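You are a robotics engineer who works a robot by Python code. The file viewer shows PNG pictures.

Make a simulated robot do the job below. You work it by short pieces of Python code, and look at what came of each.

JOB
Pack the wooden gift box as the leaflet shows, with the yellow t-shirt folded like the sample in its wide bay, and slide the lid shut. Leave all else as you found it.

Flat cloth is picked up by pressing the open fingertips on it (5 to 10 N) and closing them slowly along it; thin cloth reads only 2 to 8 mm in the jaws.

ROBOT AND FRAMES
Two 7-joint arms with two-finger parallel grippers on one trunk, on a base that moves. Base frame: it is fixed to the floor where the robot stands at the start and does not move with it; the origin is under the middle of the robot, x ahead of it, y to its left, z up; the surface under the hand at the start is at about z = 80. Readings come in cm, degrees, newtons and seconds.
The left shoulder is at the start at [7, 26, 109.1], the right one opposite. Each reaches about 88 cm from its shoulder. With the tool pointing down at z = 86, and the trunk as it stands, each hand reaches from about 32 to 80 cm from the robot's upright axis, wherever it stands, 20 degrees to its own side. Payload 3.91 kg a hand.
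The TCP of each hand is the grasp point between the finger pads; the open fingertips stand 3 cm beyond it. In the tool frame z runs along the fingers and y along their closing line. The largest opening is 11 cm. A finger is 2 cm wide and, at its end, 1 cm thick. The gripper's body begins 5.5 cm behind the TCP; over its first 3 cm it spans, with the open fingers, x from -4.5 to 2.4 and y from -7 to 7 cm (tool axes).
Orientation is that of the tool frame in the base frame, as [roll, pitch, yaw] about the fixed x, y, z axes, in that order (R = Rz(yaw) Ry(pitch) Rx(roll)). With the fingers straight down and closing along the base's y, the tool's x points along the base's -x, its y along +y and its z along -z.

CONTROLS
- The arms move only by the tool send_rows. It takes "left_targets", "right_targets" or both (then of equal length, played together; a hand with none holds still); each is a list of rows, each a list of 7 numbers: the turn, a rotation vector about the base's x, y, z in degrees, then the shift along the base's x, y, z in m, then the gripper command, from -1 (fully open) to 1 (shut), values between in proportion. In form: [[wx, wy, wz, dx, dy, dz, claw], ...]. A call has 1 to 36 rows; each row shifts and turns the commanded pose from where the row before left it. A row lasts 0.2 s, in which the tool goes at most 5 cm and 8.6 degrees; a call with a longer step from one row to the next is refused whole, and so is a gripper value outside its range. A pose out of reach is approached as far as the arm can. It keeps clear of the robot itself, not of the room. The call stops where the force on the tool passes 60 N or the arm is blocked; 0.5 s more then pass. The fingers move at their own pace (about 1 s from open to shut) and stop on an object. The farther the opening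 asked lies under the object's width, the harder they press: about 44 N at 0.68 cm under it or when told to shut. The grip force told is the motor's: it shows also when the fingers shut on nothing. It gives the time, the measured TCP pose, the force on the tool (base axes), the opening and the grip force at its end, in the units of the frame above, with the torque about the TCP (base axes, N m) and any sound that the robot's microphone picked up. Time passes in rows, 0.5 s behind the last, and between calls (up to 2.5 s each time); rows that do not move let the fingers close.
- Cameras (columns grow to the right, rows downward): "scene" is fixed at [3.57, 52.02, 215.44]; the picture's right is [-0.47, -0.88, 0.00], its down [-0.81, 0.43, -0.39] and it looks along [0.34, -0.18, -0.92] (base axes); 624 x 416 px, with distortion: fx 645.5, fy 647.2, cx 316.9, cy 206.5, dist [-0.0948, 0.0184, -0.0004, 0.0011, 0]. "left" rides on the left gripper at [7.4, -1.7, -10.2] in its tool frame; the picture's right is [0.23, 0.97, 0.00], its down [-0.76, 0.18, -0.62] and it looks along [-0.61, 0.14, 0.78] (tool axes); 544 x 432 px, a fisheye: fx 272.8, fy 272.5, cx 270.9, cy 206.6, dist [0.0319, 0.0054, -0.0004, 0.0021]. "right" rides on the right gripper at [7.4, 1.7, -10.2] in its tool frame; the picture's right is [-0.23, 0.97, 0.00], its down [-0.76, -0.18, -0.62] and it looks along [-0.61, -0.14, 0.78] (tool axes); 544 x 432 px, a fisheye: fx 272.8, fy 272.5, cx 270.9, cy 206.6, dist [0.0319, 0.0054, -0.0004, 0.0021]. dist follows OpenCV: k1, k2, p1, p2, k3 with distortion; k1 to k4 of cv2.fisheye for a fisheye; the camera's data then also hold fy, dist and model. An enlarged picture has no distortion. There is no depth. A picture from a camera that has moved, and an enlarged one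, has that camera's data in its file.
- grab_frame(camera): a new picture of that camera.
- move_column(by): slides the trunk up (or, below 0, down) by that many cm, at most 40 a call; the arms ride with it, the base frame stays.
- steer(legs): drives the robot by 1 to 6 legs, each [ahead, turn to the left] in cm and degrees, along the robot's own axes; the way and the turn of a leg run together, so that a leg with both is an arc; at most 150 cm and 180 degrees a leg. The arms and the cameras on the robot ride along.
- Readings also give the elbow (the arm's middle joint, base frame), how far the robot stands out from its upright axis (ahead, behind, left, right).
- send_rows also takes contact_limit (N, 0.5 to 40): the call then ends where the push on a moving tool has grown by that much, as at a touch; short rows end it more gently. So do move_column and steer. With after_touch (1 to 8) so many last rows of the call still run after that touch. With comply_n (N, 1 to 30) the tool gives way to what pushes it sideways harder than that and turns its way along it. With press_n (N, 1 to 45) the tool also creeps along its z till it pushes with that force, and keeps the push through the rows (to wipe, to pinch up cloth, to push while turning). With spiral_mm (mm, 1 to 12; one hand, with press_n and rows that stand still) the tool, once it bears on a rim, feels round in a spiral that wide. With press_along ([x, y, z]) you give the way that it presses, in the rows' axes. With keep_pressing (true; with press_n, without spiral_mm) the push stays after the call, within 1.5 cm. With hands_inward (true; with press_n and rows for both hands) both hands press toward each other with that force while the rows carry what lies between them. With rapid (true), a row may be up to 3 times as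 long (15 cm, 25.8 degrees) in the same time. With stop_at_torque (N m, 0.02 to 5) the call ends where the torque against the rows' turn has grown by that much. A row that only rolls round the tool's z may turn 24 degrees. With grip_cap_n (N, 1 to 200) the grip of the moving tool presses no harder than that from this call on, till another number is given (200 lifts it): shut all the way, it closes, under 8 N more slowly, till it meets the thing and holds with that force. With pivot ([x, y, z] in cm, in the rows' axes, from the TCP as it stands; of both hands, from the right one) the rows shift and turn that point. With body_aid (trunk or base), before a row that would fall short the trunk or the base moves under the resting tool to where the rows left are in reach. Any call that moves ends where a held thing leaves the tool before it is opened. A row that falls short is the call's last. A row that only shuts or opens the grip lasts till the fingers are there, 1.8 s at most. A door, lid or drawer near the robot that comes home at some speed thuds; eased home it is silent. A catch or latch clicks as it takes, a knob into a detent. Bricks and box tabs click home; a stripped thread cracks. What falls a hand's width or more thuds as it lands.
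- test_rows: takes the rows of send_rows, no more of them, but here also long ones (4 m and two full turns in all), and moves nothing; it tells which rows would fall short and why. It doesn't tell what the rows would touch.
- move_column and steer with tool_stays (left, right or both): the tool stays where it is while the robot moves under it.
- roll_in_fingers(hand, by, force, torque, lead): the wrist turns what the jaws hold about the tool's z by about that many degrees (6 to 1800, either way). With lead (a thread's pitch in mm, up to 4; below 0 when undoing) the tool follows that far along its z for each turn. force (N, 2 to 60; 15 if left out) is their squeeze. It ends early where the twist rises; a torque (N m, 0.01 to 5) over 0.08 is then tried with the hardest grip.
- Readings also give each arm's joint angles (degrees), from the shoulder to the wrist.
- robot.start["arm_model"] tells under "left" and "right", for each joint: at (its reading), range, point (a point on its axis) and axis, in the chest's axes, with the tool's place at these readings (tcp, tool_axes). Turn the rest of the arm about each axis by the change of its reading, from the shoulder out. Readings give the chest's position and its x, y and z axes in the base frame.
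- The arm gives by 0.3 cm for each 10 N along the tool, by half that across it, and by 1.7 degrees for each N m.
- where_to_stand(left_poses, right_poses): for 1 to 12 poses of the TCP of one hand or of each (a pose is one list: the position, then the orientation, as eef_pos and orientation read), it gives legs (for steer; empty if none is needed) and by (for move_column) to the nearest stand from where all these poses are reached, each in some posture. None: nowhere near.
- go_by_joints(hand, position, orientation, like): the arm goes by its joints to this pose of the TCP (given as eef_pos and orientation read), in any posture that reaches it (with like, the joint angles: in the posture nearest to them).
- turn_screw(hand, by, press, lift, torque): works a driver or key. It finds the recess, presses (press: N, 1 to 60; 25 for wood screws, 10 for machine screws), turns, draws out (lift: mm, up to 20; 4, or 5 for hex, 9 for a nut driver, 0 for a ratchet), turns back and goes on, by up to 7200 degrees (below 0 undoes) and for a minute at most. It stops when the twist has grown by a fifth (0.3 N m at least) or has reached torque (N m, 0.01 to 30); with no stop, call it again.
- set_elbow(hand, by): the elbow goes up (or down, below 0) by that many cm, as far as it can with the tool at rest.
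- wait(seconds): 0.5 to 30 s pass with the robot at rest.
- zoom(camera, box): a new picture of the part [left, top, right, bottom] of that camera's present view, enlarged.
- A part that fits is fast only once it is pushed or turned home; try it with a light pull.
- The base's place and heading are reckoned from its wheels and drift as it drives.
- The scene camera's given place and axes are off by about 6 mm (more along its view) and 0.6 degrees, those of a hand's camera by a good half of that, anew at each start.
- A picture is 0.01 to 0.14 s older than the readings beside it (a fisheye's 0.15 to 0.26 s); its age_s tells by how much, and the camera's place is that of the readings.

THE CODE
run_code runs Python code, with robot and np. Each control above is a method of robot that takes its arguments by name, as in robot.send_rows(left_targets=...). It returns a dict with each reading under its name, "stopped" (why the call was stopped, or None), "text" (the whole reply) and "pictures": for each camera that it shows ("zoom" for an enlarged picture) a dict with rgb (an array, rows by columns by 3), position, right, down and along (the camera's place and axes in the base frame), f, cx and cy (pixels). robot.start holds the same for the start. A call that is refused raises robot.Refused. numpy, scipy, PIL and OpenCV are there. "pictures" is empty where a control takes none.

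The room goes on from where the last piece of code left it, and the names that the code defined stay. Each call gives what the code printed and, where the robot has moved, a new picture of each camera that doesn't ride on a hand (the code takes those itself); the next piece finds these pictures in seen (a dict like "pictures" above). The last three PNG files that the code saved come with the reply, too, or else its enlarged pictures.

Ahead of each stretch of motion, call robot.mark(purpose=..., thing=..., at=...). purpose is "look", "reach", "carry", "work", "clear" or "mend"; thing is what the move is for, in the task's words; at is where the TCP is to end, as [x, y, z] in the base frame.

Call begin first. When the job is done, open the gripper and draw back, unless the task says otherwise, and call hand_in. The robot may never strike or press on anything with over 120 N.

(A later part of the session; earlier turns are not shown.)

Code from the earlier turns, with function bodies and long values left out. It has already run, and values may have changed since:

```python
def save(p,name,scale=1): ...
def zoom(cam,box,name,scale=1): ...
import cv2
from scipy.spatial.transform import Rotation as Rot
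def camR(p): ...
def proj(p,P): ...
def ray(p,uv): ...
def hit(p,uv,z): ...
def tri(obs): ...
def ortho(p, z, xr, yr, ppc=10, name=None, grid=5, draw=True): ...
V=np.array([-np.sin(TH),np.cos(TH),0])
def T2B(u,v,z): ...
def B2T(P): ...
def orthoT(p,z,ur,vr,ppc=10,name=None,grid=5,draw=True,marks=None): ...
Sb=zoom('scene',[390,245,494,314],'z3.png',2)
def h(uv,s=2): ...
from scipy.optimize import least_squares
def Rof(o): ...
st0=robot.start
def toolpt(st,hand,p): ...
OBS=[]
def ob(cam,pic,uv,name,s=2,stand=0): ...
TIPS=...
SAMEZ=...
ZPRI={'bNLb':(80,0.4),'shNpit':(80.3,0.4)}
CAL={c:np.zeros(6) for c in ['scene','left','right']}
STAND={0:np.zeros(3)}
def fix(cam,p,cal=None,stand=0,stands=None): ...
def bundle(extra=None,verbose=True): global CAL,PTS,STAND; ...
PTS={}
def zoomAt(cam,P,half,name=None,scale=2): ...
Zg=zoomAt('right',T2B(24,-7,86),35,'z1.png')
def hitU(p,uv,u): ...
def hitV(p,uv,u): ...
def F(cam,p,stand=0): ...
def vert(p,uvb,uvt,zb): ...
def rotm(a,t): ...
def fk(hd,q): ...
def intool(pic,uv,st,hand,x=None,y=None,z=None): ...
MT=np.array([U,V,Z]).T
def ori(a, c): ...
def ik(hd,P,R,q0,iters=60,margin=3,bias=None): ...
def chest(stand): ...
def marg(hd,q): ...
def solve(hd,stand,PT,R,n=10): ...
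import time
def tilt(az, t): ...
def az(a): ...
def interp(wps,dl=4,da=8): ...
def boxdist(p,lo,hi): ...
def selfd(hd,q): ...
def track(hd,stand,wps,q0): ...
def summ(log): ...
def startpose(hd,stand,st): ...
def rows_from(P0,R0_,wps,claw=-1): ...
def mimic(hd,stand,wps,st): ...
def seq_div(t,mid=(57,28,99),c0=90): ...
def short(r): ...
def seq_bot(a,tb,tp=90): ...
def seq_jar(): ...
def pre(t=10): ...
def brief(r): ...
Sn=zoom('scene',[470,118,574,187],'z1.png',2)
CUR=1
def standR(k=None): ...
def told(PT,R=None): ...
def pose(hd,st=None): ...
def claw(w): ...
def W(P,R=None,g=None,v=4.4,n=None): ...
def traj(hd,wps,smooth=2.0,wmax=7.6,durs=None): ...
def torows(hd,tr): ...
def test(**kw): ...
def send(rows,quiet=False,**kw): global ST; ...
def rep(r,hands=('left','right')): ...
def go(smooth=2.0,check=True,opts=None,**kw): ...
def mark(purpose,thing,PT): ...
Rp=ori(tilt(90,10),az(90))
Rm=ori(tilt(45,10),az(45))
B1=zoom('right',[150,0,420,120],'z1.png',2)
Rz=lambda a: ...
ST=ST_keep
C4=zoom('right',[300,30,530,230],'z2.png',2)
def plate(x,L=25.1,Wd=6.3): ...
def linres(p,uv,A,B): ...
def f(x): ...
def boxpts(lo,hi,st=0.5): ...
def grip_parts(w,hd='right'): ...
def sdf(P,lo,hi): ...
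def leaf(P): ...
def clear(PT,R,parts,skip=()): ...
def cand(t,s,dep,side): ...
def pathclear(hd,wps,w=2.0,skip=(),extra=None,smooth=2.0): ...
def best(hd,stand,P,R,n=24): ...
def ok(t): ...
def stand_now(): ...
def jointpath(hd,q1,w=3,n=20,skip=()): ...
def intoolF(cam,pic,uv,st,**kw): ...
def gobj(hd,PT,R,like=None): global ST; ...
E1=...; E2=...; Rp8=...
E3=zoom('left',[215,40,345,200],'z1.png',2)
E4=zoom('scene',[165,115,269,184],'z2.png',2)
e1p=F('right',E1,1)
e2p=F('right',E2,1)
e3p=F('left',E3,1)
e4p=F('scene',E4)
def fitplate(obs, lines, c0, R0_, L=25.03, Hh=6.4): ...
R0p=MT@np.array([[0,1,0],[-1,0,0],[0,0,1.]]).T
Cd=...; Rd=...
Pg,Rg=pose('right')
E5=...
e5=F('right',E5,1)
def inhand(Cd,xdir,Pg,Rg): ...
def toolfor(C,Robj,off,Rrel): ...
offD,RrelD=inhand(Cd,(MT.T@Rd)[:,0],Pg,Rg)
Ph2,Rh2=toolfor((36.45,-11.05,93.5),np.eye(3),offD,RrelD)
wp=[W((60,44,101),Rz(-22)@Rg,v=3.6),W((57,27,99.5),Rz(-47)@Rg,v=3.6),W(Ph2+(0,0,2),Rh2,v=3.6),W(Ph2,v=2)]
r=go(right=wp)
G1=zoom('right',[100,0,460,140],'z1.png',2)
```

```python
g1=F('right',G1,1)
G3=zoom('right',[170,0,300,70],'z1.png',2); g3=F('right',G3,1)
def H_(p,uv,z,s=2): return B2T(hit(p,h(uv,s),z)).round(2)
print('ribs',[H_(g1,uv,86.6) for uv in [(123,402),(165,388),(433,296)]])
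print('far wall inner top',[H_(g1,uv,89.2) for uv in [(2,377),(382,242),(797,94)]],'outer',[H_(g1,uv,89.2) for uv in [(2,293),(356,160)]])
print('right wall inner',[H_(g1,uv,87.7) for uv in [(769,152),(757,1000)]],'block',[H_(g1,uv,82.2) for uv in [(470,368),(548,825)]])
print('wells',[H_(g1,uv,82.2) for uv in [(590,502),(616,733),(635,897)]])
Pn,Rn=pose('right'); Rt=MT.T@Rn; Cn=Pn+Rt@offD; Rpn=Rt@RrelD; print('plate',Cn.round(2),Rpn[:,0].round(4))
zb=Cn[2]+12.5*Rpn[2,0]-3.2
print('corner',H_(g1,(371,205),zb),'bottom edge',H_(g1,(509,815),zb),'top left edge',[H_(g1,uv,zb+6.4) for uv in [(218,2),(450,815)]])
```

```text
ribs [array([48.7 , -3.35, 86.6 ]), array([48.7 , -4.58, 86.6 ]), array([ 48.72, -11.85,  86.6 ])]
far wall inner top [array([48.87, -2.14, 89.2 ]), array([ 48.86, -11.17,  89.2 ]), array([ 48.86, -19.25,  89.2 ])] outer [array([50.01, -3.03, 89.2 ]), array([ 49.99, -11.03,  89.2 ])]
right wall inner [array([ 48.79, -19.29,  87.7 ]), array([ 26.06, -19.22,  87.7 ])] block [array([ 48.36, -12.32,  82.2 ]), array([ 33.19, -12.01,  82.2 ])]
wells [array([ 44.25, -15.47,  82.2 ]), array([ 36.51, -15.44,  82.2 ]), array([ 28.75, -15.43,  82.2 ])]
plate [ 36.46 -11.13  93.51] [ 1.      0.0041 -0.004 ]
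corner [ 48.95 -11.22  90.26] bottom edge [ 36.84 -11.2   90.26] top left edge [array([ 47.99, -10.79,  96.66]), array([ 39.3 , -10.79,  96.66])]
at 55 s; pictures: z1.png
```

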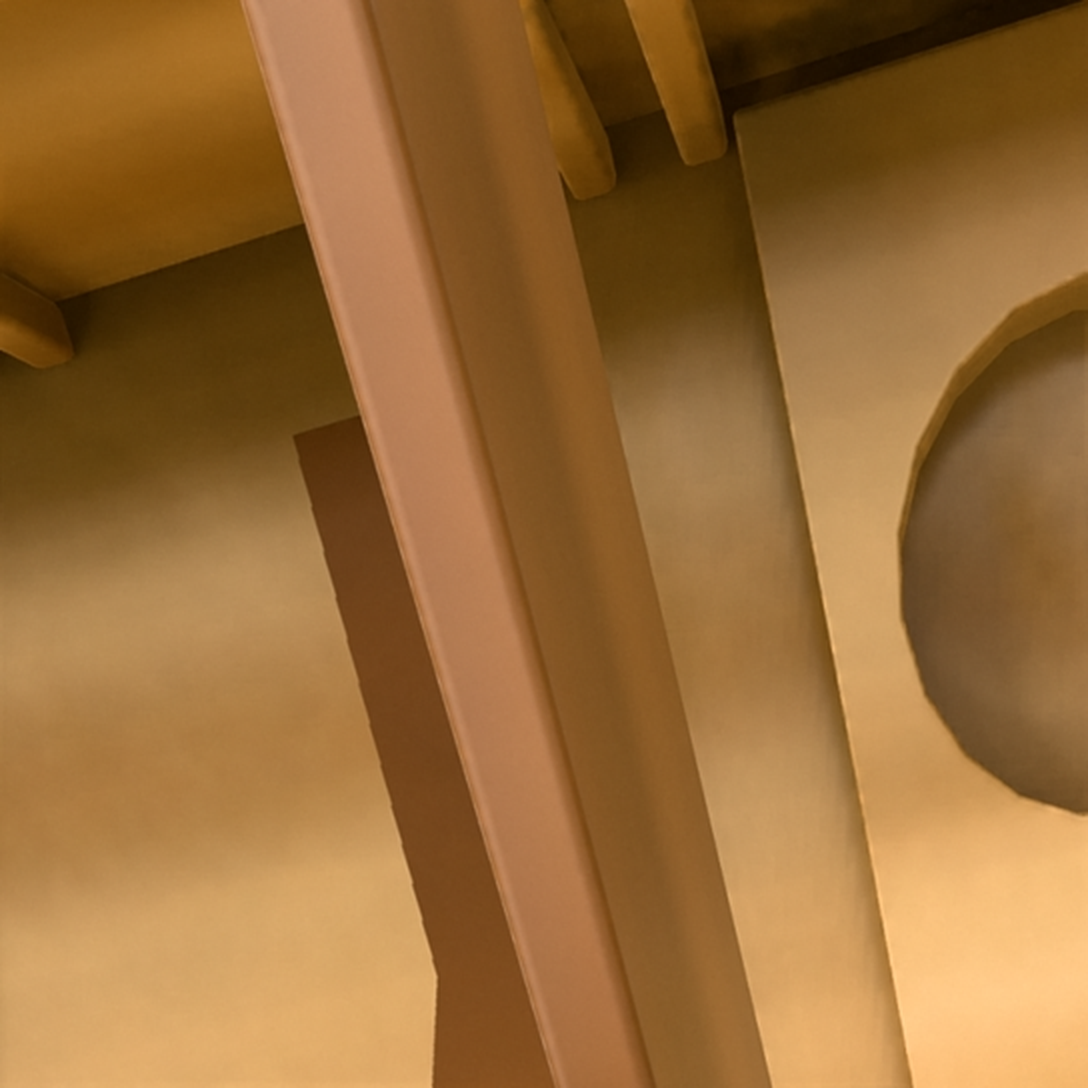

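```python
def standT(s):
    s=np.concatenate([s,np.zeros(6-len(s))]); Rs=Rot.from_rotvec([s[4],s[5],s[2]],degrees=True).as_matrix()
    c=np.array([45.,20,85]); Rz_=Rot.from_rotvec([0,0,s[2]],degrees=True).as_matrix()
    return Rs,np.array([s[0],s[1],s[3]])+Rz_@c-Rs@c
def fix(cam,p,cal=None,stand=0,stands=None):
    cal=(cal or CAL)[cam]; R=camR(p); q=dict(p)
    R2=Rot.from_rotvec(cal[:3],degrees=True).as_matrix()@R
    pos=np.array(p['position'])+R.T@cal[3:]
    if cam!='scene' and stand!=0:
        Rs,t=standT((stands or STAND)[stand]); pos=Rs@pos+t; R2=R2@Rs.T
    q['right'],q['down'],q['along']=R2; q['position']=pos
    return q
def standR(k=None): return standT(STAND[CUR if k is None else k])
def bundle(extra=None,verbose=True,show=None,sz=0.4,st=0.15):
    global CAL,PTS,STAND
    names=sorted({o[3] for o in OBS}); X0=[]
    for n in names:
        oo=[(fix(o[0],o[1],stand=o[4]),o[2]) for o in OBS if o[3]==n]
        X0.append(PTS[n] if n in PTS else (tri(oo)[0] if len(oo)>1 else hit(oo[0][0],oo[0][1],80.5)))
    sk=[k for k in STAND if k!=0]
    x0=np.concatenate([CAL['scene'],CAL['left'],CAL['right'],[0.97,2.6]]+[np.concatenate([STAND[k],np.zeros(6-len(STAND[k]))]) for k in sk]+[np.ravel(X0)])
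    n0=20+6*len(sk); groups={}
    for i,o in enumerate(OBS): groups.setdefault((id(o[1]),o[4]),[]).append(i)
    ni={n:i for i,n in enumerate(names)}; UV=np.array([o[2] for o in OBS])
    def unpack(x):
        cal={'scene':x[:6],'left':x[6:12],'right':x[12:18]}; stands={0:np.zeros(6)}
        for i,k in enumerate(sk): stands[k]=x[20+6*i:26+6*i]
        return cal,stands,dict(zip(names,x[n0:].reshape(-1,3)))
    def f(x):
        cal,stands,P=unpack(x); X=x[n0:].reshape(-1,3); rr=np.zeros((len(OBS),2))
        for idx in groups.values():
            o=OBS[idx[0]]; q=fix(o[0],o[1],cal,o[4],stands); Q=X[[ni[OBS[i][3]] for i in idx]]
            rr[idx]=(proj(q,Q)-UV[idx])/q['f']*np.linalg.norm(Q-q['position'],axis=1)[:,None]/0.05
        r=list(rr.ravel())
        for cam,p,uv,sx,sy in TIPS:
            q=fix(cam,p,cal); r+=list((proj(q,toolpt(st0,cam,[sx*x[18],sy*5.505,x[19]]))[0]-h(uv))/p['f']*15/0.03)
        r+=list(x[:3]/0.5)+list(x[3:6]/np.array([0.4,0.4,0.7]))
        for k in (6,12): r+=list(x[k:k+3]/0.25)+list(x[k+3:k+6]/0.2)
        for k in sk: r+=list(stands[k]/np.array([3,3,3,sz,st,st]))
        for g,s in SAMEZ:
            zz=np.array([P[n][2] for n in g]); r+=list((zz-zz.mean())/s)
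        for n,(z,s) in ZPRI.items(): r.append((P[n][2]-z)/s)
        if extra: r+=list(extra(P))
        return np.array(r)
    sol=least_squares(f,x0,loss='soft_l1',f_scale=2,max_nfev=25); CAL,STAND,PTS=unpack(sol.x)
    print('cost',round(sol.cost,1),'tip',sol.x[18:20].round(2),{c:CAL[c].round(2).tolist() for c in CAL},{k:STAND[k].round(2).tolist() for k in sk})
    rr=f(sol.x)
    for n in (names if verbose and show is None else (show or [])): print(n,B2T(PTS[n]).round(2),[round(float(np.hypot(*rr[2*i:2*i+2]))*0.05,2) for i,o in enumerate(OBS) if o[3]==n])
for uv,n in [((123,402),'r1'),((165,388),'r2'),((433,296),'r4'),((797,94),'bFRi'),((590,502),'w3'),((616,733),'w2'),((635,897),'w1'),((331,469),'silN2'),((371,739),'shoulderL')]: ob('right',G1,uv,n,stand=1)
t0=time.time(); bundle(show=['r1','r2','r3','r4','bFRi','bFRo','bNRi','bNLi','bFLi','w1','w2','w3','silN2','shoulderL','d2L','d2R','shFpit','bNLb']); print(time.time()-t0)
```

```text
cost 105.3 tip [0.96 2.42] {'scene': [-0.33, 0.54, 1.04, 0.38, -0.1, -0.15], 'left': [0.43, 0.48, 0.05, 0.16, 0.01, -0.13], 'right': [0.18, -0.1, -0.02, 0.03, 0.03, -0.08]} {1: [0.92, -1.07, -0.15, 0.01, -0.33, -0.04]}
r1 [48.97 -3.08 86.71] [0.05, 0.11, 0.06]
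r2 [48.97 -4.33 86.71] [0.05, 0.11, 0.07]
r3 [ 49.   -10.61  86.71] [0.0]
r4 [ 48.96 -11.79  86.72] [0.03, 0.01]
bFRi [ 49.11 -19.29  89.56] [0.0, 0.04, 0.25, 0.22]
bFRo [ 50.35 -19.32  89.54] [0.07, 0.02, 0.06]
bNRi [ 23.72 -19.19  89.56] [0.03, 0.02]
bNLi [23.83 18.76 89.56] [0.01, 0.01]
bFLi [49.15 18.68 89.61] [0.06, 0.08, 0.09, 0.16]
w1 [ 28.63 -15.44  82.5 ] [0.05, 0.14, 0.07, 0.07]
w2 [ 36.47 -15.45  82.49] [0.03, 0.06, 0.03, 0.07]
w3 [ 44.33 -15.49  82.47] [0.04, 0.05, 0.01, 0.05]
silN2 [47.49 -6.68 81.04] [0.02, 0.1, 0.06, 0.11]
shoulderL [38.29 -4.89 81.1 ] [0.03, 0.08, 0.08, 0.1]
d2L [78.78 79.67 87.32] [0.04, 0.02, 0.02]
d2R [78.77 54.49 87.32] [0.04, 0.04]
shFpit [64.81 78.28 80.38] [0.04, 0.07, 0.12, 0.05]
bNLb [22.71 19.75 80.36] [0.08, 0.02]
1.7687304019927979
at 55 s; pictures: none, as the robot has not moved
```

```python
Sq=zoom('scene',[390,245,494,314],'z1.png',2); Sr=zoom('scene',[470,118,574,187],'z2.png',2)
def shift(a,b,box):
    A=cv2.cvtColor(np.array(a['rgb'],np.uint8),cv2.COLOR_RGB2GRAY).astype(np.float32); B=cv2.cvtColor(np.array(b['rgb'],np.uint8),cv2.COLOR_RGB2GRAY).astype(np.float32)
    l,t,r_,bt=[int(v/2) for v in box]; tpl=A[t:bt,l:r_]; m=20; res=cv2.matchTemplate(B[max(t-m,0):bt+m,max(l-m,0):r_+m],tpl,cv2.TM_CCOEFF_NORMED); _,mx,_,loc=cv2.minMaxLoc(res)
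    return loc[0]-min(m,l),loc[1]-min(m,t),round(mx,2)
print(shift(Sb,Sq,(350,380,560,660)),shift(Sn,Sr,(60,400,260,600)))
for nm,pic,uvs in [('C4',F('right',C4,1),[(828,542),(857,486)]),('G1',F('right',G1,1),[(797,94),(800,2)])]:
    print(nm,B2T(pic['position']).round(2),[H_(pic,uv,89.3) for uv in uvs])
```

```text
(0, 0, 0.98) (1, -1, 0.5)
C4 [ 49.09   2.05 109.99] [array([ 49.2 , -19.62,  89.3 ]), array([ 50.39, -19.54,  89.3 ])]
G1 [ 42.56 -12.64 106.9 ] [array([ 49.13, -19.38,  89.3 ]), array([ 50.17, -19.39,  89.3 ])]
at 55 s; pictures: z1.png, z2.png
```

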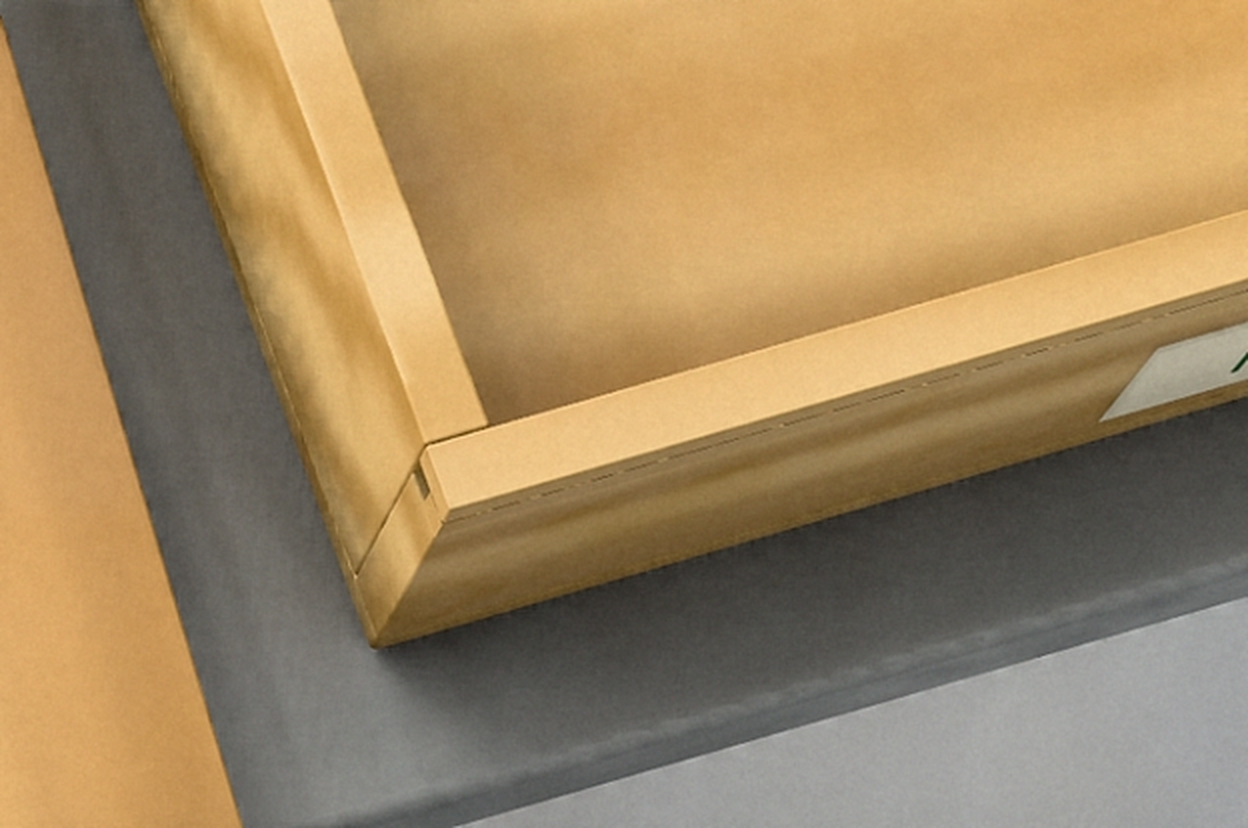

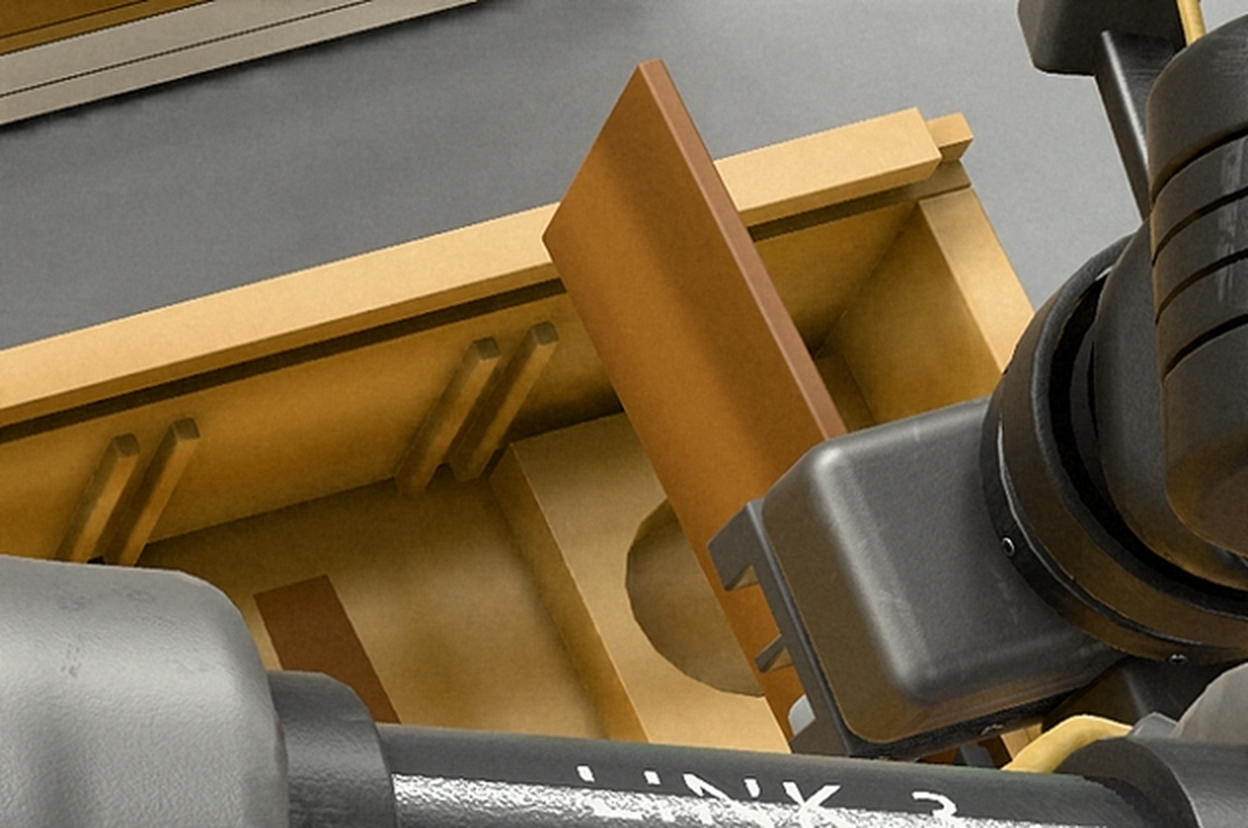

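```python
g1=F('right',G1,1); sr=F('scene',Sr)
def trioff(pa,ua,pb,ub,off):
    q=dict(pb); q['position']=pb['position']+off; X,res=tri([(pa,h(ua)),(q,h(ub))]); return B2T(X).round(2),res
print('div corner (mid-thickness + .21)',trioff(sr,(542,238),g1,(371,205),0.42*V))
print('r4',trioff(sr,(543,332),g1,(433,296),0*V),'r2',trioff(sr,(184,427),g1,(165,388),0*V),'r1',trioff(sr,(123,444),g1,(123,402),0*V))
print('FRi',trioff(sr,(942,158),g1,(797,94),0*V))
Pn,Rn=pose('right'); Rt=MT.T@Rn; Cn=Pn+Rt@offD; Rpn=Rt@RrelD; print('TCP',Pn.round(2),'plate',Cn.round(2),Rpn[:,0].round(4))
zt=89.25
print('far wall inner top',[H_(g1,uv,zt) for uv in [(2,377),(382,242),(797,94)]])
print('right wall inner',[H_(g1,uv,87.7) for uv in [(769,152),(757,1000)]])
print('wells',[H_(g1,uv,82.4) for uv in [(590,502),(616,733),(635,897)]])
zb=90.3; print('corner',H_(g1,(371,205),zb),'bottom edge',H_(g1,(509,815),zb),'top left edge',[H_(g1,uv,zb+6.4) for uv in [(218,2),(450,815)]])
print('floor far edge',[H_(g1,uv,81.0) for uv in [(2,509),(330,405)]],'floor near edge',[H_(g1,uv,81.0) for uv in [(96,1052),(390,1003)]])
```

```text
div corner (mid-thickness + .21) (array([ 49.19, -10.72,  90.56]), array([0.03, 0.03]))
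r4 (array([ 48.95, -11.79,  86.78]), array([0.01, 0.01])) r2 (array([48.99, -4.34, 86.68]), array([0.04, 0.04])) r1 (array([49.  , -3.07, 86.66]), array([0.03, 0.03]))
FRi (array([ 49.02, -19.23,  89.69]), array([0.03, 0.03]))
TCP [ 36.39 -10.97  95.71] plate [ 36.59 -11.03  93.72] [ 1.      0.0043 -0.0023]
far wall inner top [array([49.16, -1.79, 89.25]), array([ 49.15, -11.07,  89.25]), array([ 49.15, -19.4 ,  89.25])]
right wall inner [array([ 49.08, -19.45,  87.7 ]), array([ 25.64, -19.34,  87.7 ])]
wells [array([ 44.37, -15.48,  82.4 ]), array([ 36.51, -15.43,  82.4 ]), array([ 28.65, -15.41,  82.4 ])]
corner [ 49.26 -11.12  90.3 ] bottom edge [ 36.76 -11.07  90.3 ] top left edge [array([ 48.38, -10.6 ,  96.7 ]), array([ 39.23, -10.59,  96.7 ])]
floor far edge [array([49.12,  5.73, 81.  ]), array([49.08, -7.36, 81.  ])] floor near edge [array([23.84, 18.61, 81.  ]), array([23.81, -0.91, 81.  ])]
at 55 s; pictures: none, as the robot has not moved
```

```python
P1=Pn+(-0.19,-0.23,-0.5)
r=go(right=[W(P1,Rn,n=2),W(P1+(0,0,-9.4),v=0.5)],smooth=1,opts=dict(contact_limit=4))
G4=zoom('right',[100,0,460,140],'z1.png',2)
```

```text
stopped: stopped in row 11 (right hand): the force on the tool changed by as much as was asked; the commanded pose now lies on the row's line, as far along as the tool got | t 57.3 chest z 135.13
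right T [ 36.11 -11.23  91.94] z [ 0.124 -0.005 -0.992] x [0.992 0.005 0.124] F [-0.1 -0.   0.4] M [0.01 0.15 0.  ] w 0.4 g 44.0 
   q [96.6, 127.8, -127.4, 91.4, -51.3, -2.1, -112.8] el [ 14.  -1. 131.]
   right joints allow a turn about the tool's z of : [300.0, -80.0]
   stopped in row 11 (right hand) : the force on the tool changed by as much as was asked; the commanded pose now lies on the row's line, as far along as the tool got
at 57 s; pictures: scene, z1.png
```

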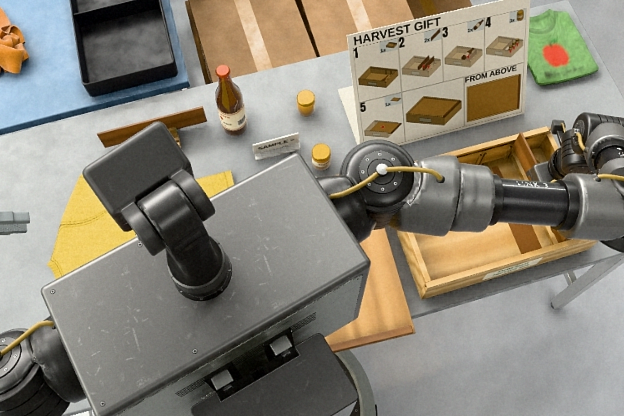

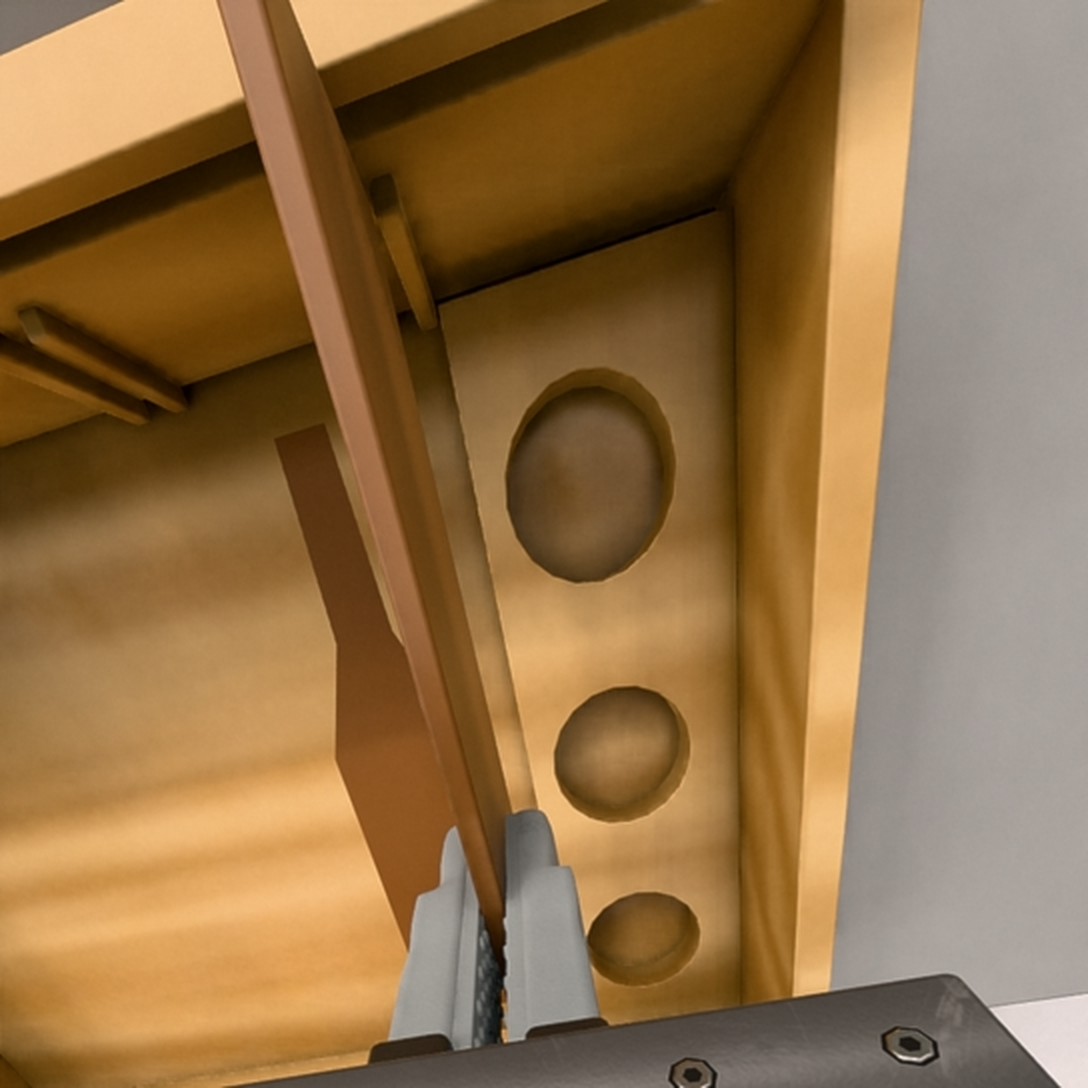

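```python
G5=zoom('right',[130,0,330,40],'z1.png',1.6)
G6=zoom('scene',[490,200,594,269],'z2.png',2)
G7=zoom('scene',[470,118,574,187],'z3.png',2)
```

```text
at 57 s; pictures: z1.png, z2.png, z3.png
```

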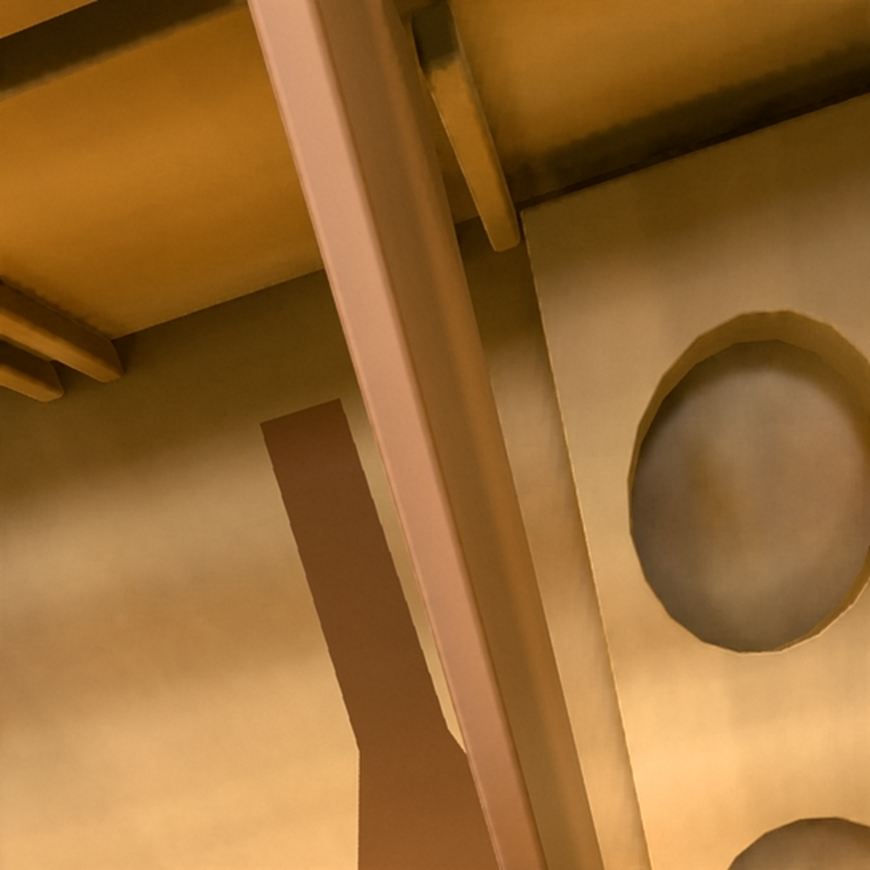

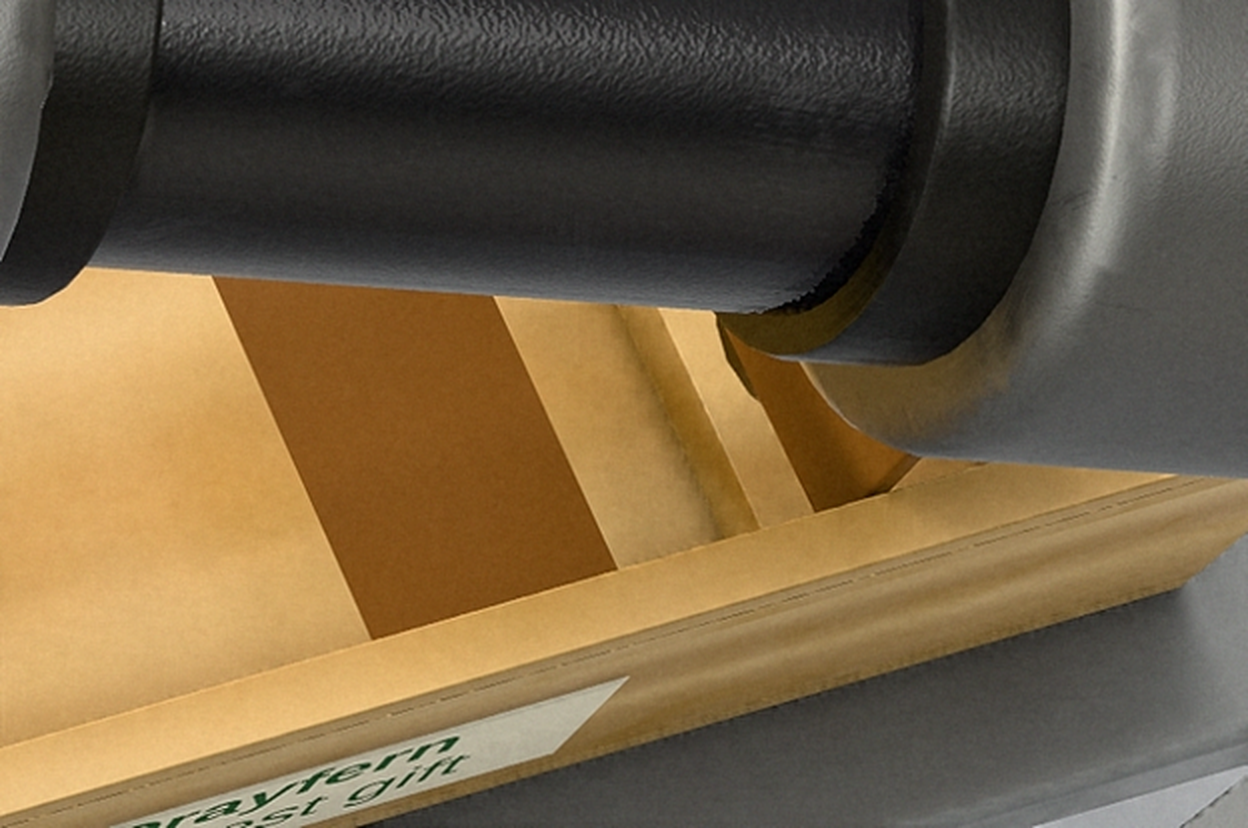

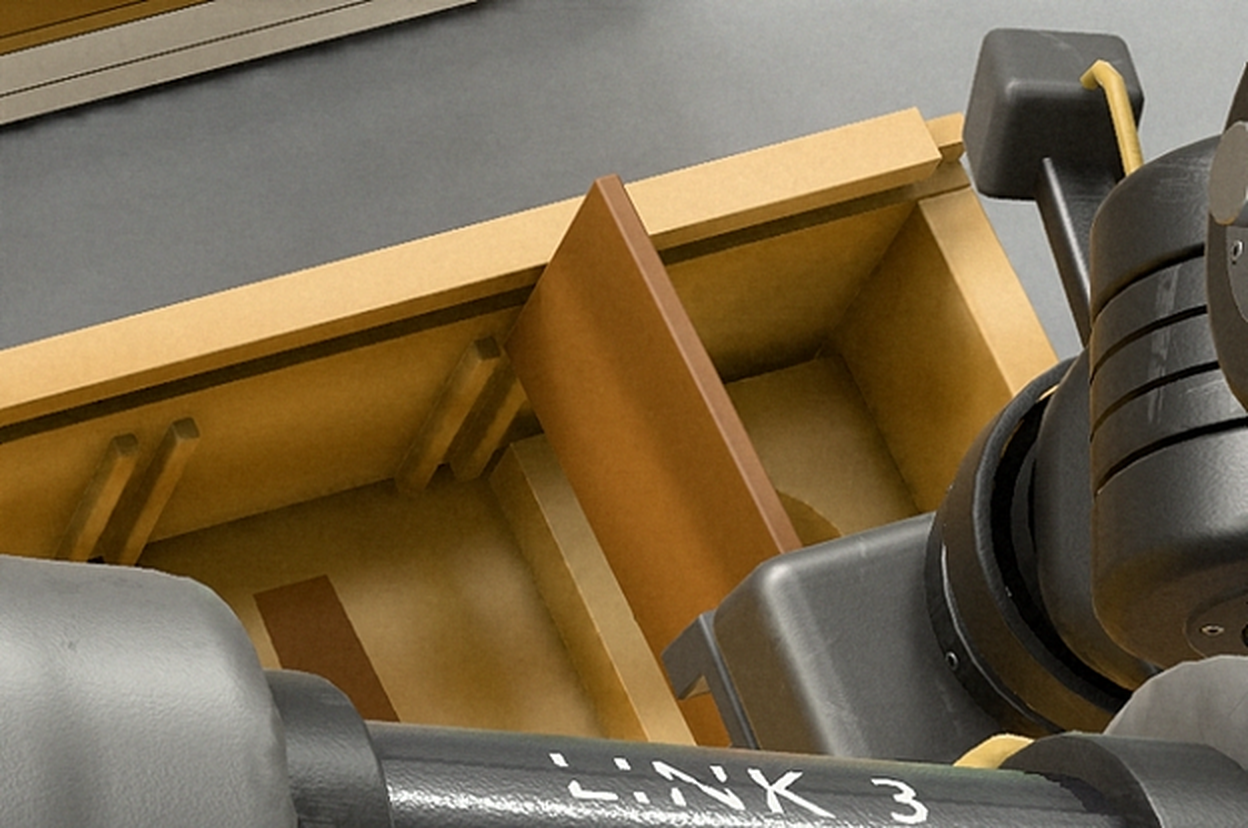

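```python
g6=F('scene',G6); g7=F('scene',G7)
print('div +V face bottom',H_(g7,(504,345),86.75),H_(g7,(662,650),86.75),H_(g6,(762,404),86.75),H_(g6,(815,512),86.75))
print('block edge',H_(g7,(511,445),82.4),H_(g7,(655,744),82.4),H_(g6,(660,308),82.4),H_(g6,(762,527),82.4))
print('r3,r4',H_(g7,(485,347),86.75),H_(F('scene',Sn),(543,332),86.75))
zg=F('right',Zg); print('near ribs',[H_(zg,uv,86.75) for uv in [(150,670),(189,669),(263,666),(298,665),(829,634),(866,633),(938,628),(976,626)]])
```

```text
div +V face bottom [ 48.92 -10.96  86.75] [ 41.95 -11.23  86.75] [ 26.62 -11.22  86.75] [ 24.41 -11.26  86.75]
block edge [ 48.63 -12.3   82.4 ] [ 41.71 -12.37  82.4 ] [ 30.07 -12.29  82.4 ] [ 25.44 -12.28  82.4 ]
r3,r4 [ 48.98 -10.59  86.75] [ 48.97 -11.8   86.75]
near ribs [array([ 24.2 , -11.98,  86.75]), array([ 24.21, -11.55,  86.75]), array([ 24.22, -10.72,  86.75]), array([ 24.23, -10.33,  86.75]), array([24.24, -4.41, 86.75]), array([24.26, -4.  , 86.75]), array([24.25, -3.2 , 86.75]), array([24.25, -2.78, 86.75])]
at 57 s; pictures: none, as the robot has not moved
```

```python
Pn,Rn=pose('right'); mark('work','divider',Pn+(0,0.16,-5.8))
R1_=Rz(-0.72)@Rn; P1=Pn+(0.05,0.16,0.1)
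r=go(right=[W(P1,R1_,n=3),W(P1,n=1),W(P1+(0,0,-6.3),v=0.5)],smooth=1,opts=dict(contact_limit=4))
G8=zoom('right',[100,0,460,140],'z1.png',1.5)
```

```text
stopped: stopped in row 18 (right hand): the force on the tool changed by as much as was asked; the commanded pose now lies on the row's line, as far along as the tool got | t 61.4 chest z 135.04
right T [ 36.21 -11.06  86.35] z [ 0.127 -0.007 -0.992] x [ 0.992 -0.011  0.127] F [-0.8 -0.3 -0.1] M [-0.03 -0.08  0.05] w 0.4 g 44.4 
   q [105.7, 126.5, -139.8, 84.7, -45.8, -3.0, -115.3] el [ 16.  -1. 127.]
   right joints allow a turn about the tool's z of : [310.0, -60.0]
   stopped in row 18 (right hand) : the force on the tool changed by as much as was asked; the commanded pose now lies on the row's line, as far along as the tool got
at 61 s; pictures: scene, z1.png
```

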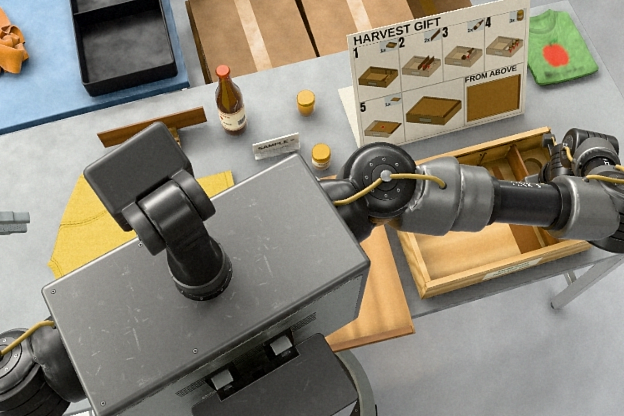

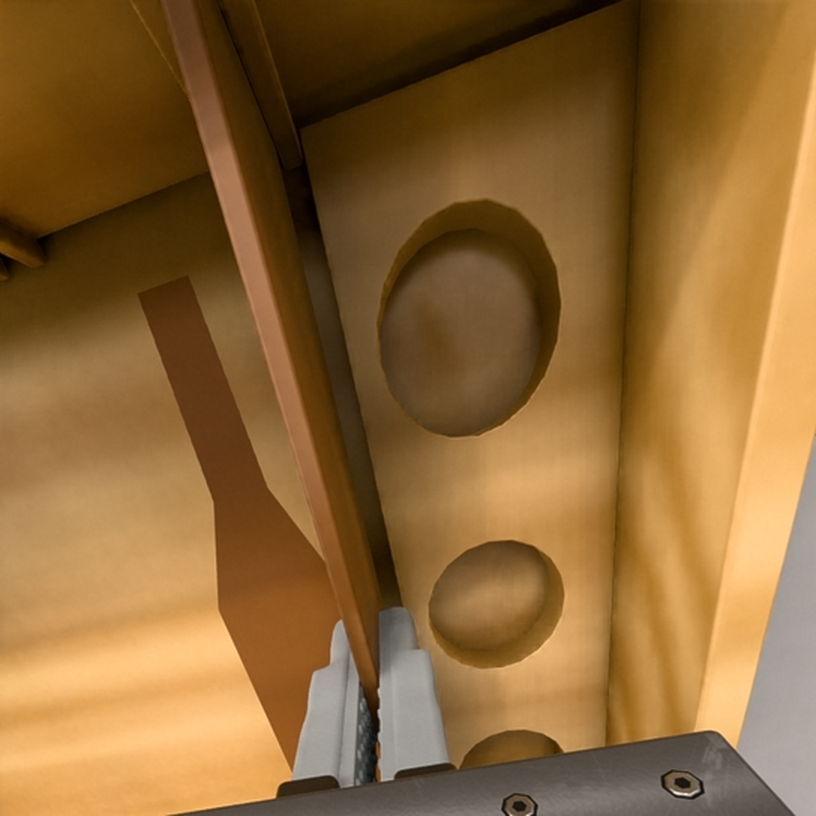

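```python
Pok,Rok=pose('right'); 
mark('clear','divider',Pok+(0,0,10))
wp=[W(Pok,Rok,claw(2.8),n=2.5),W(Pok+(0,0,9.5),v=3.5)]
r=go(right=wp,smooth=1.2)
mark('reach','divider',(78.77,66.9,87.0))
wp=[W((57,27,99.5),Rm),W((64,60,99),Rz(-10)@Rp),W((78.77,66.9,96),Rp),W((78.77,66.9,92.5),v=3)]
print(pathclear('right',wp,2.8))
r=go(right=wp)
H1=zoom('right',[150,0,420,120],'z1.png',2); H2=zoom('right',[190,110,350,280],'z2.png',1.5)
H3=zoom('scene',[470,118,614,264],'z3.png',1.6)
```

```text
stopped: None | t 63.3 chest z 134.99
right T [ 36.21 -10.99  95.95] z [ 0.129 -0.007 -0.992] x [ 0.992 -0.009  0.129] F [-0.2 -0.1 -0.3] M [ 0.03 -0.06 -0.01] w 2.82 g 0.1 
   q [90.3, 129.4, -118.6, 96.6, -55.0, -1.0, -108.9] el [ 13.  -1. 133.]
   right joints allow a turn about the tool's z of : [290.0, -70.0]
(25, [((3.34, 'body', 'bottle'), 18), ((3.54, 'body', 'bottle'), 17), ((4.03, 'body', 'bottle'), 19)])
stopped: None | t 68.6 chest z 135.16
right T [78.79 66.9  92.49] z [-0.     0.17  -0.985] x [-0.001  0.985  0.17 ] F [-0.1 -0.  -0.3] M [ 0.02 -0.03  0.  ] w 2.82 g 0.1 
   q [82.5, -2.7, -123.2, 44.0, -50.7, 20.9, -109.0] el [ 61.  48. 129.]
   right joints allow a turn about the tool's z of : [360.0, -80.0]
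at 69 s; pictures: scene, z1.png, z2.png, z3.png
```

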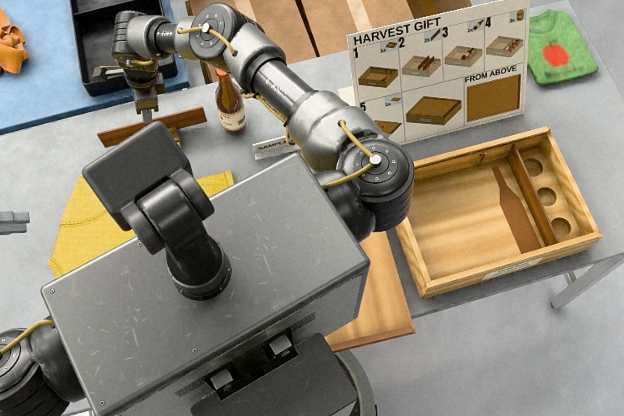

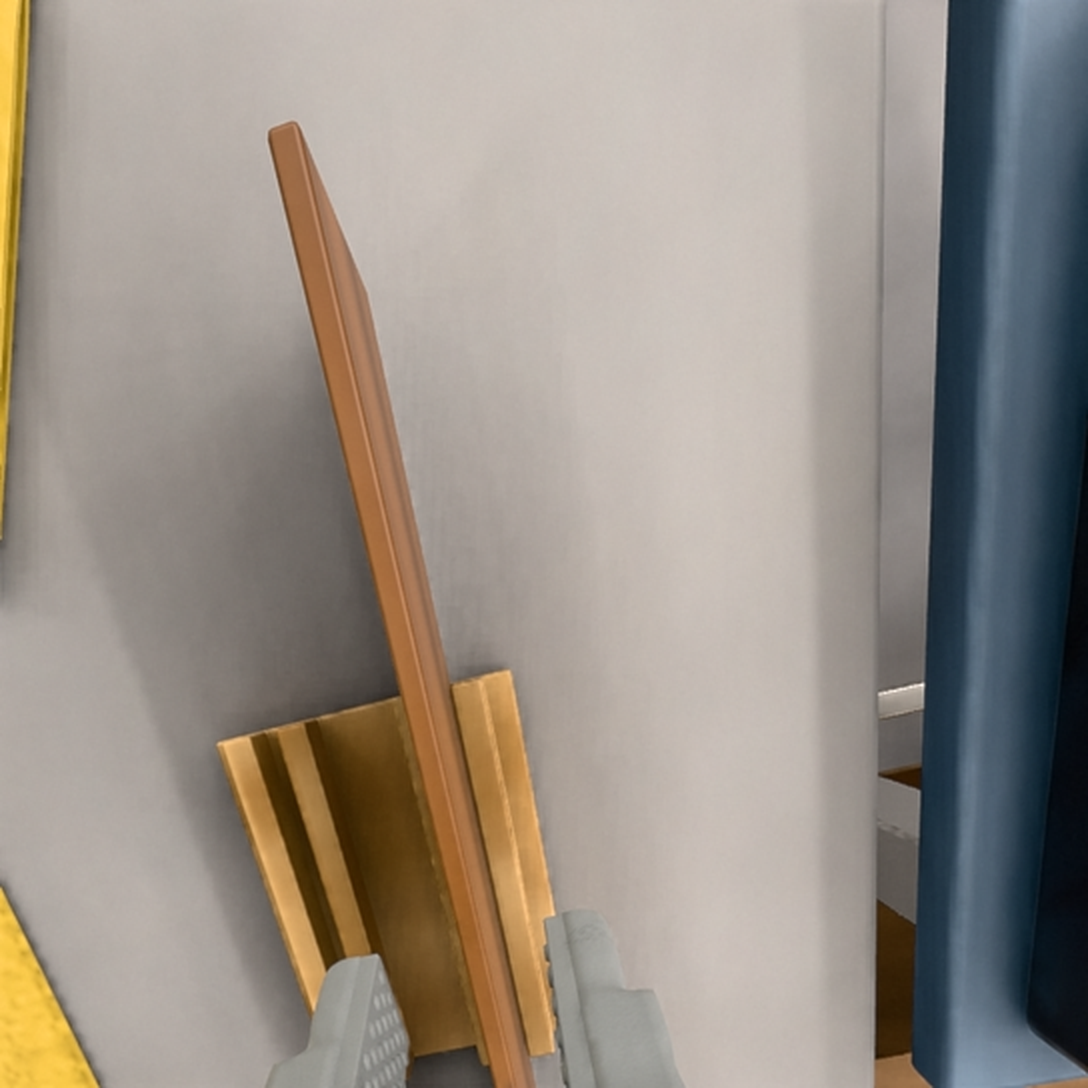

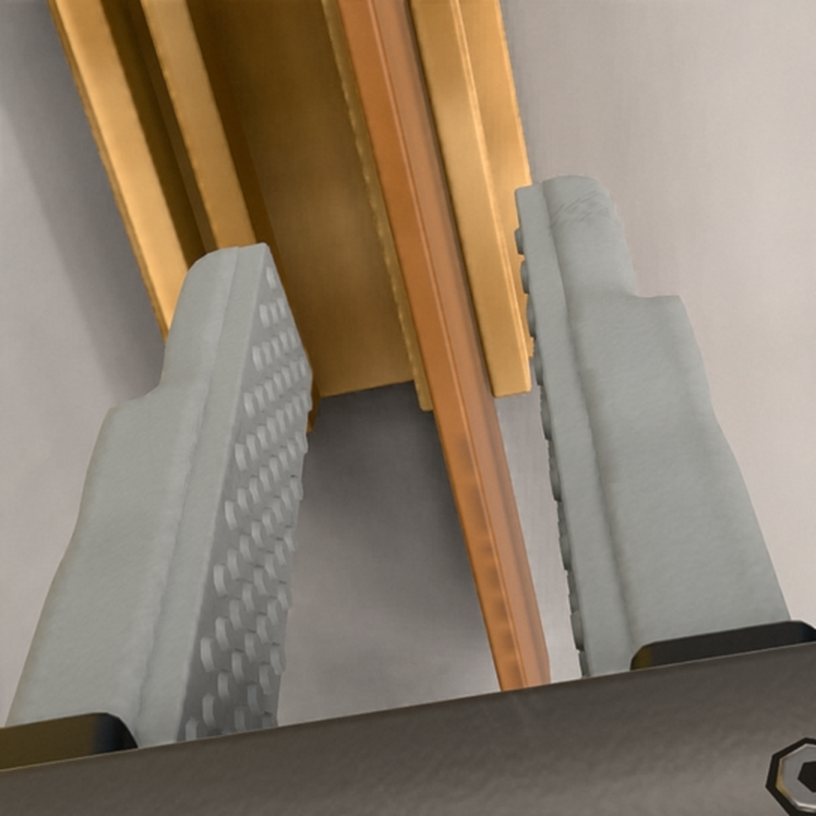

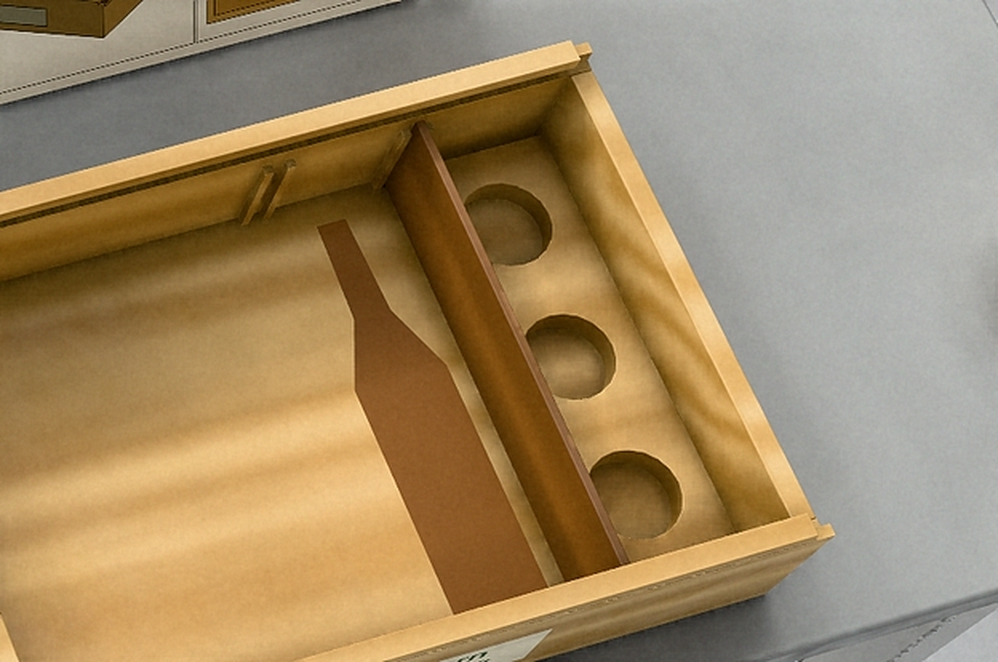

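```python
h1=F('right',H1,1); h2=F('right',H2,1); b1=F('right',B1,1)
X,res=tri([(h1,h((283,125))),(b1,h((591,57)))]); print(B2T(X).round(2),res)
for z in (87.2,87.4): print(H_(h1,(283,125),z),H_(h2,(510,690),z,1.5),H_(h2,(358,2),z,1.5),H_(h1,(367,293),z-6.4))
X,res=tri([(h1,h((218,744))),(F('right',E5,1),h((808,352)))]); print('rack top',B2T(X).round(2),res)
```

```text
[78.8  79.67 87.01] [0.11 0.11]
[78.81 79.47 87.2 ] [78.65 58.84 87.2 ] [78.81 70.3  87.2 ] [79.03 79.44 80.8 ]
[78.83 79.38 87.4 ] [78.67 59.   87.4 ] [78.83 70.33 87.4 ] [79.04 79.38 81.  ]
rack top [73.15 72.1  82.2 ] [0.13 0.13]
at 69 s; pictures: none, as the robot has not moved
```

```python
r=go(right=[W((78.76,66.75,86.1),Rp,v=2.2)],smooth=1.5)
r=send({'right':[[0,0,0,0,0,0,1.0]]})
Pg,Rg=pose('right')
offD2,RrelD2=inhand((78.76,66.94,84.05),(0,1,0),Pg,Rg)
Rbox=Rot.from_rotvec([0,0,-0.5],degrees=True).as_matrix()
Ph2,Rh2=toolfor((36.42,-3.62,93.6),Rbox,offD2,RrelD2); print(Ph2.round(2))
mark('carry','divider',Ph2-(0,0,9.3))
if 0.2<r['right_width']<0.6:
    wp=[W(Pg+(0,0,6),v=2.5),W((64,63,98),Rz(-8)@Rg,v=3.6),W((57,27,99),Rz(-47)@Rg,v=3.6),W(Ph2+(0,0,2),Rh2,v=3.6),W(Ph2,v=2)]
    r=go(right=wp)
    I1=zoom('right',[100,0,460,140],'z1.png',2); I2=zoom('scene',[460,118,564,187],'z2.png',2); I3=zoom('scene',[480,200,584,269],'z3.png',2)
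```

```text
stopped: None | t 70.0 chest z 135.16
right T [78.72 66.74 86.1 ] z [-0.     0.178 -0.984] x [-0.001  0.984  0.178] F [0.  0.  0.1] M [ 0.01 -0.02  0.  ] w 2.82 g 0.1 
   q [73.8, -8.4, -130.5, 28.1, -44.7, 27.5, -111.5] el [ 59.  51. 123.]
   right joints allow a turn about the tool's z of : [290.0, -80.0]
stopped: None | t 71.1 chest z 135.16
right T [78.74 66.77 86.07] z [-0.     0.178 -0.984] x [-0.001  0.984  0.178] F [-0.1 -0.1  0. ] M [ 0.03 -0.01 -0.01] w 0.4 g 44.2 
   q [73.7, -8.5, -130.7, 27.8, -44.6, 27.7, -111.5] el [ 59.  51. 123.]
   left_mean force : [0.17, -0.4, -0.21]
   right_mean force : [-0.08, -0.04, 0.09]
   right joints allow a turn about the tool's z of : [290.0, -80.0]
[36.25 -3.6  95.62]
stopped: None | t 77.8 chest z 135.06
right T [36.24 -3.69 95.71] z [ 0.174 -0.001 -0.985] x [ 0.985 -0.012  0.174] F [-0.4 -0.2 -0.6] M [ 0.03 -0.06  0.01] w 0.4 g 44.0 
   q [89.9, 133.6, -121.2, 112.7, -50.8, -9.5, -100.7] el [ 10.  -0. 134.]
   right joints allow a turn about the tool's z of : [280.0, -70.0]
at 78 s; pictures: scene, z1.png, z2.png, z3.png
```

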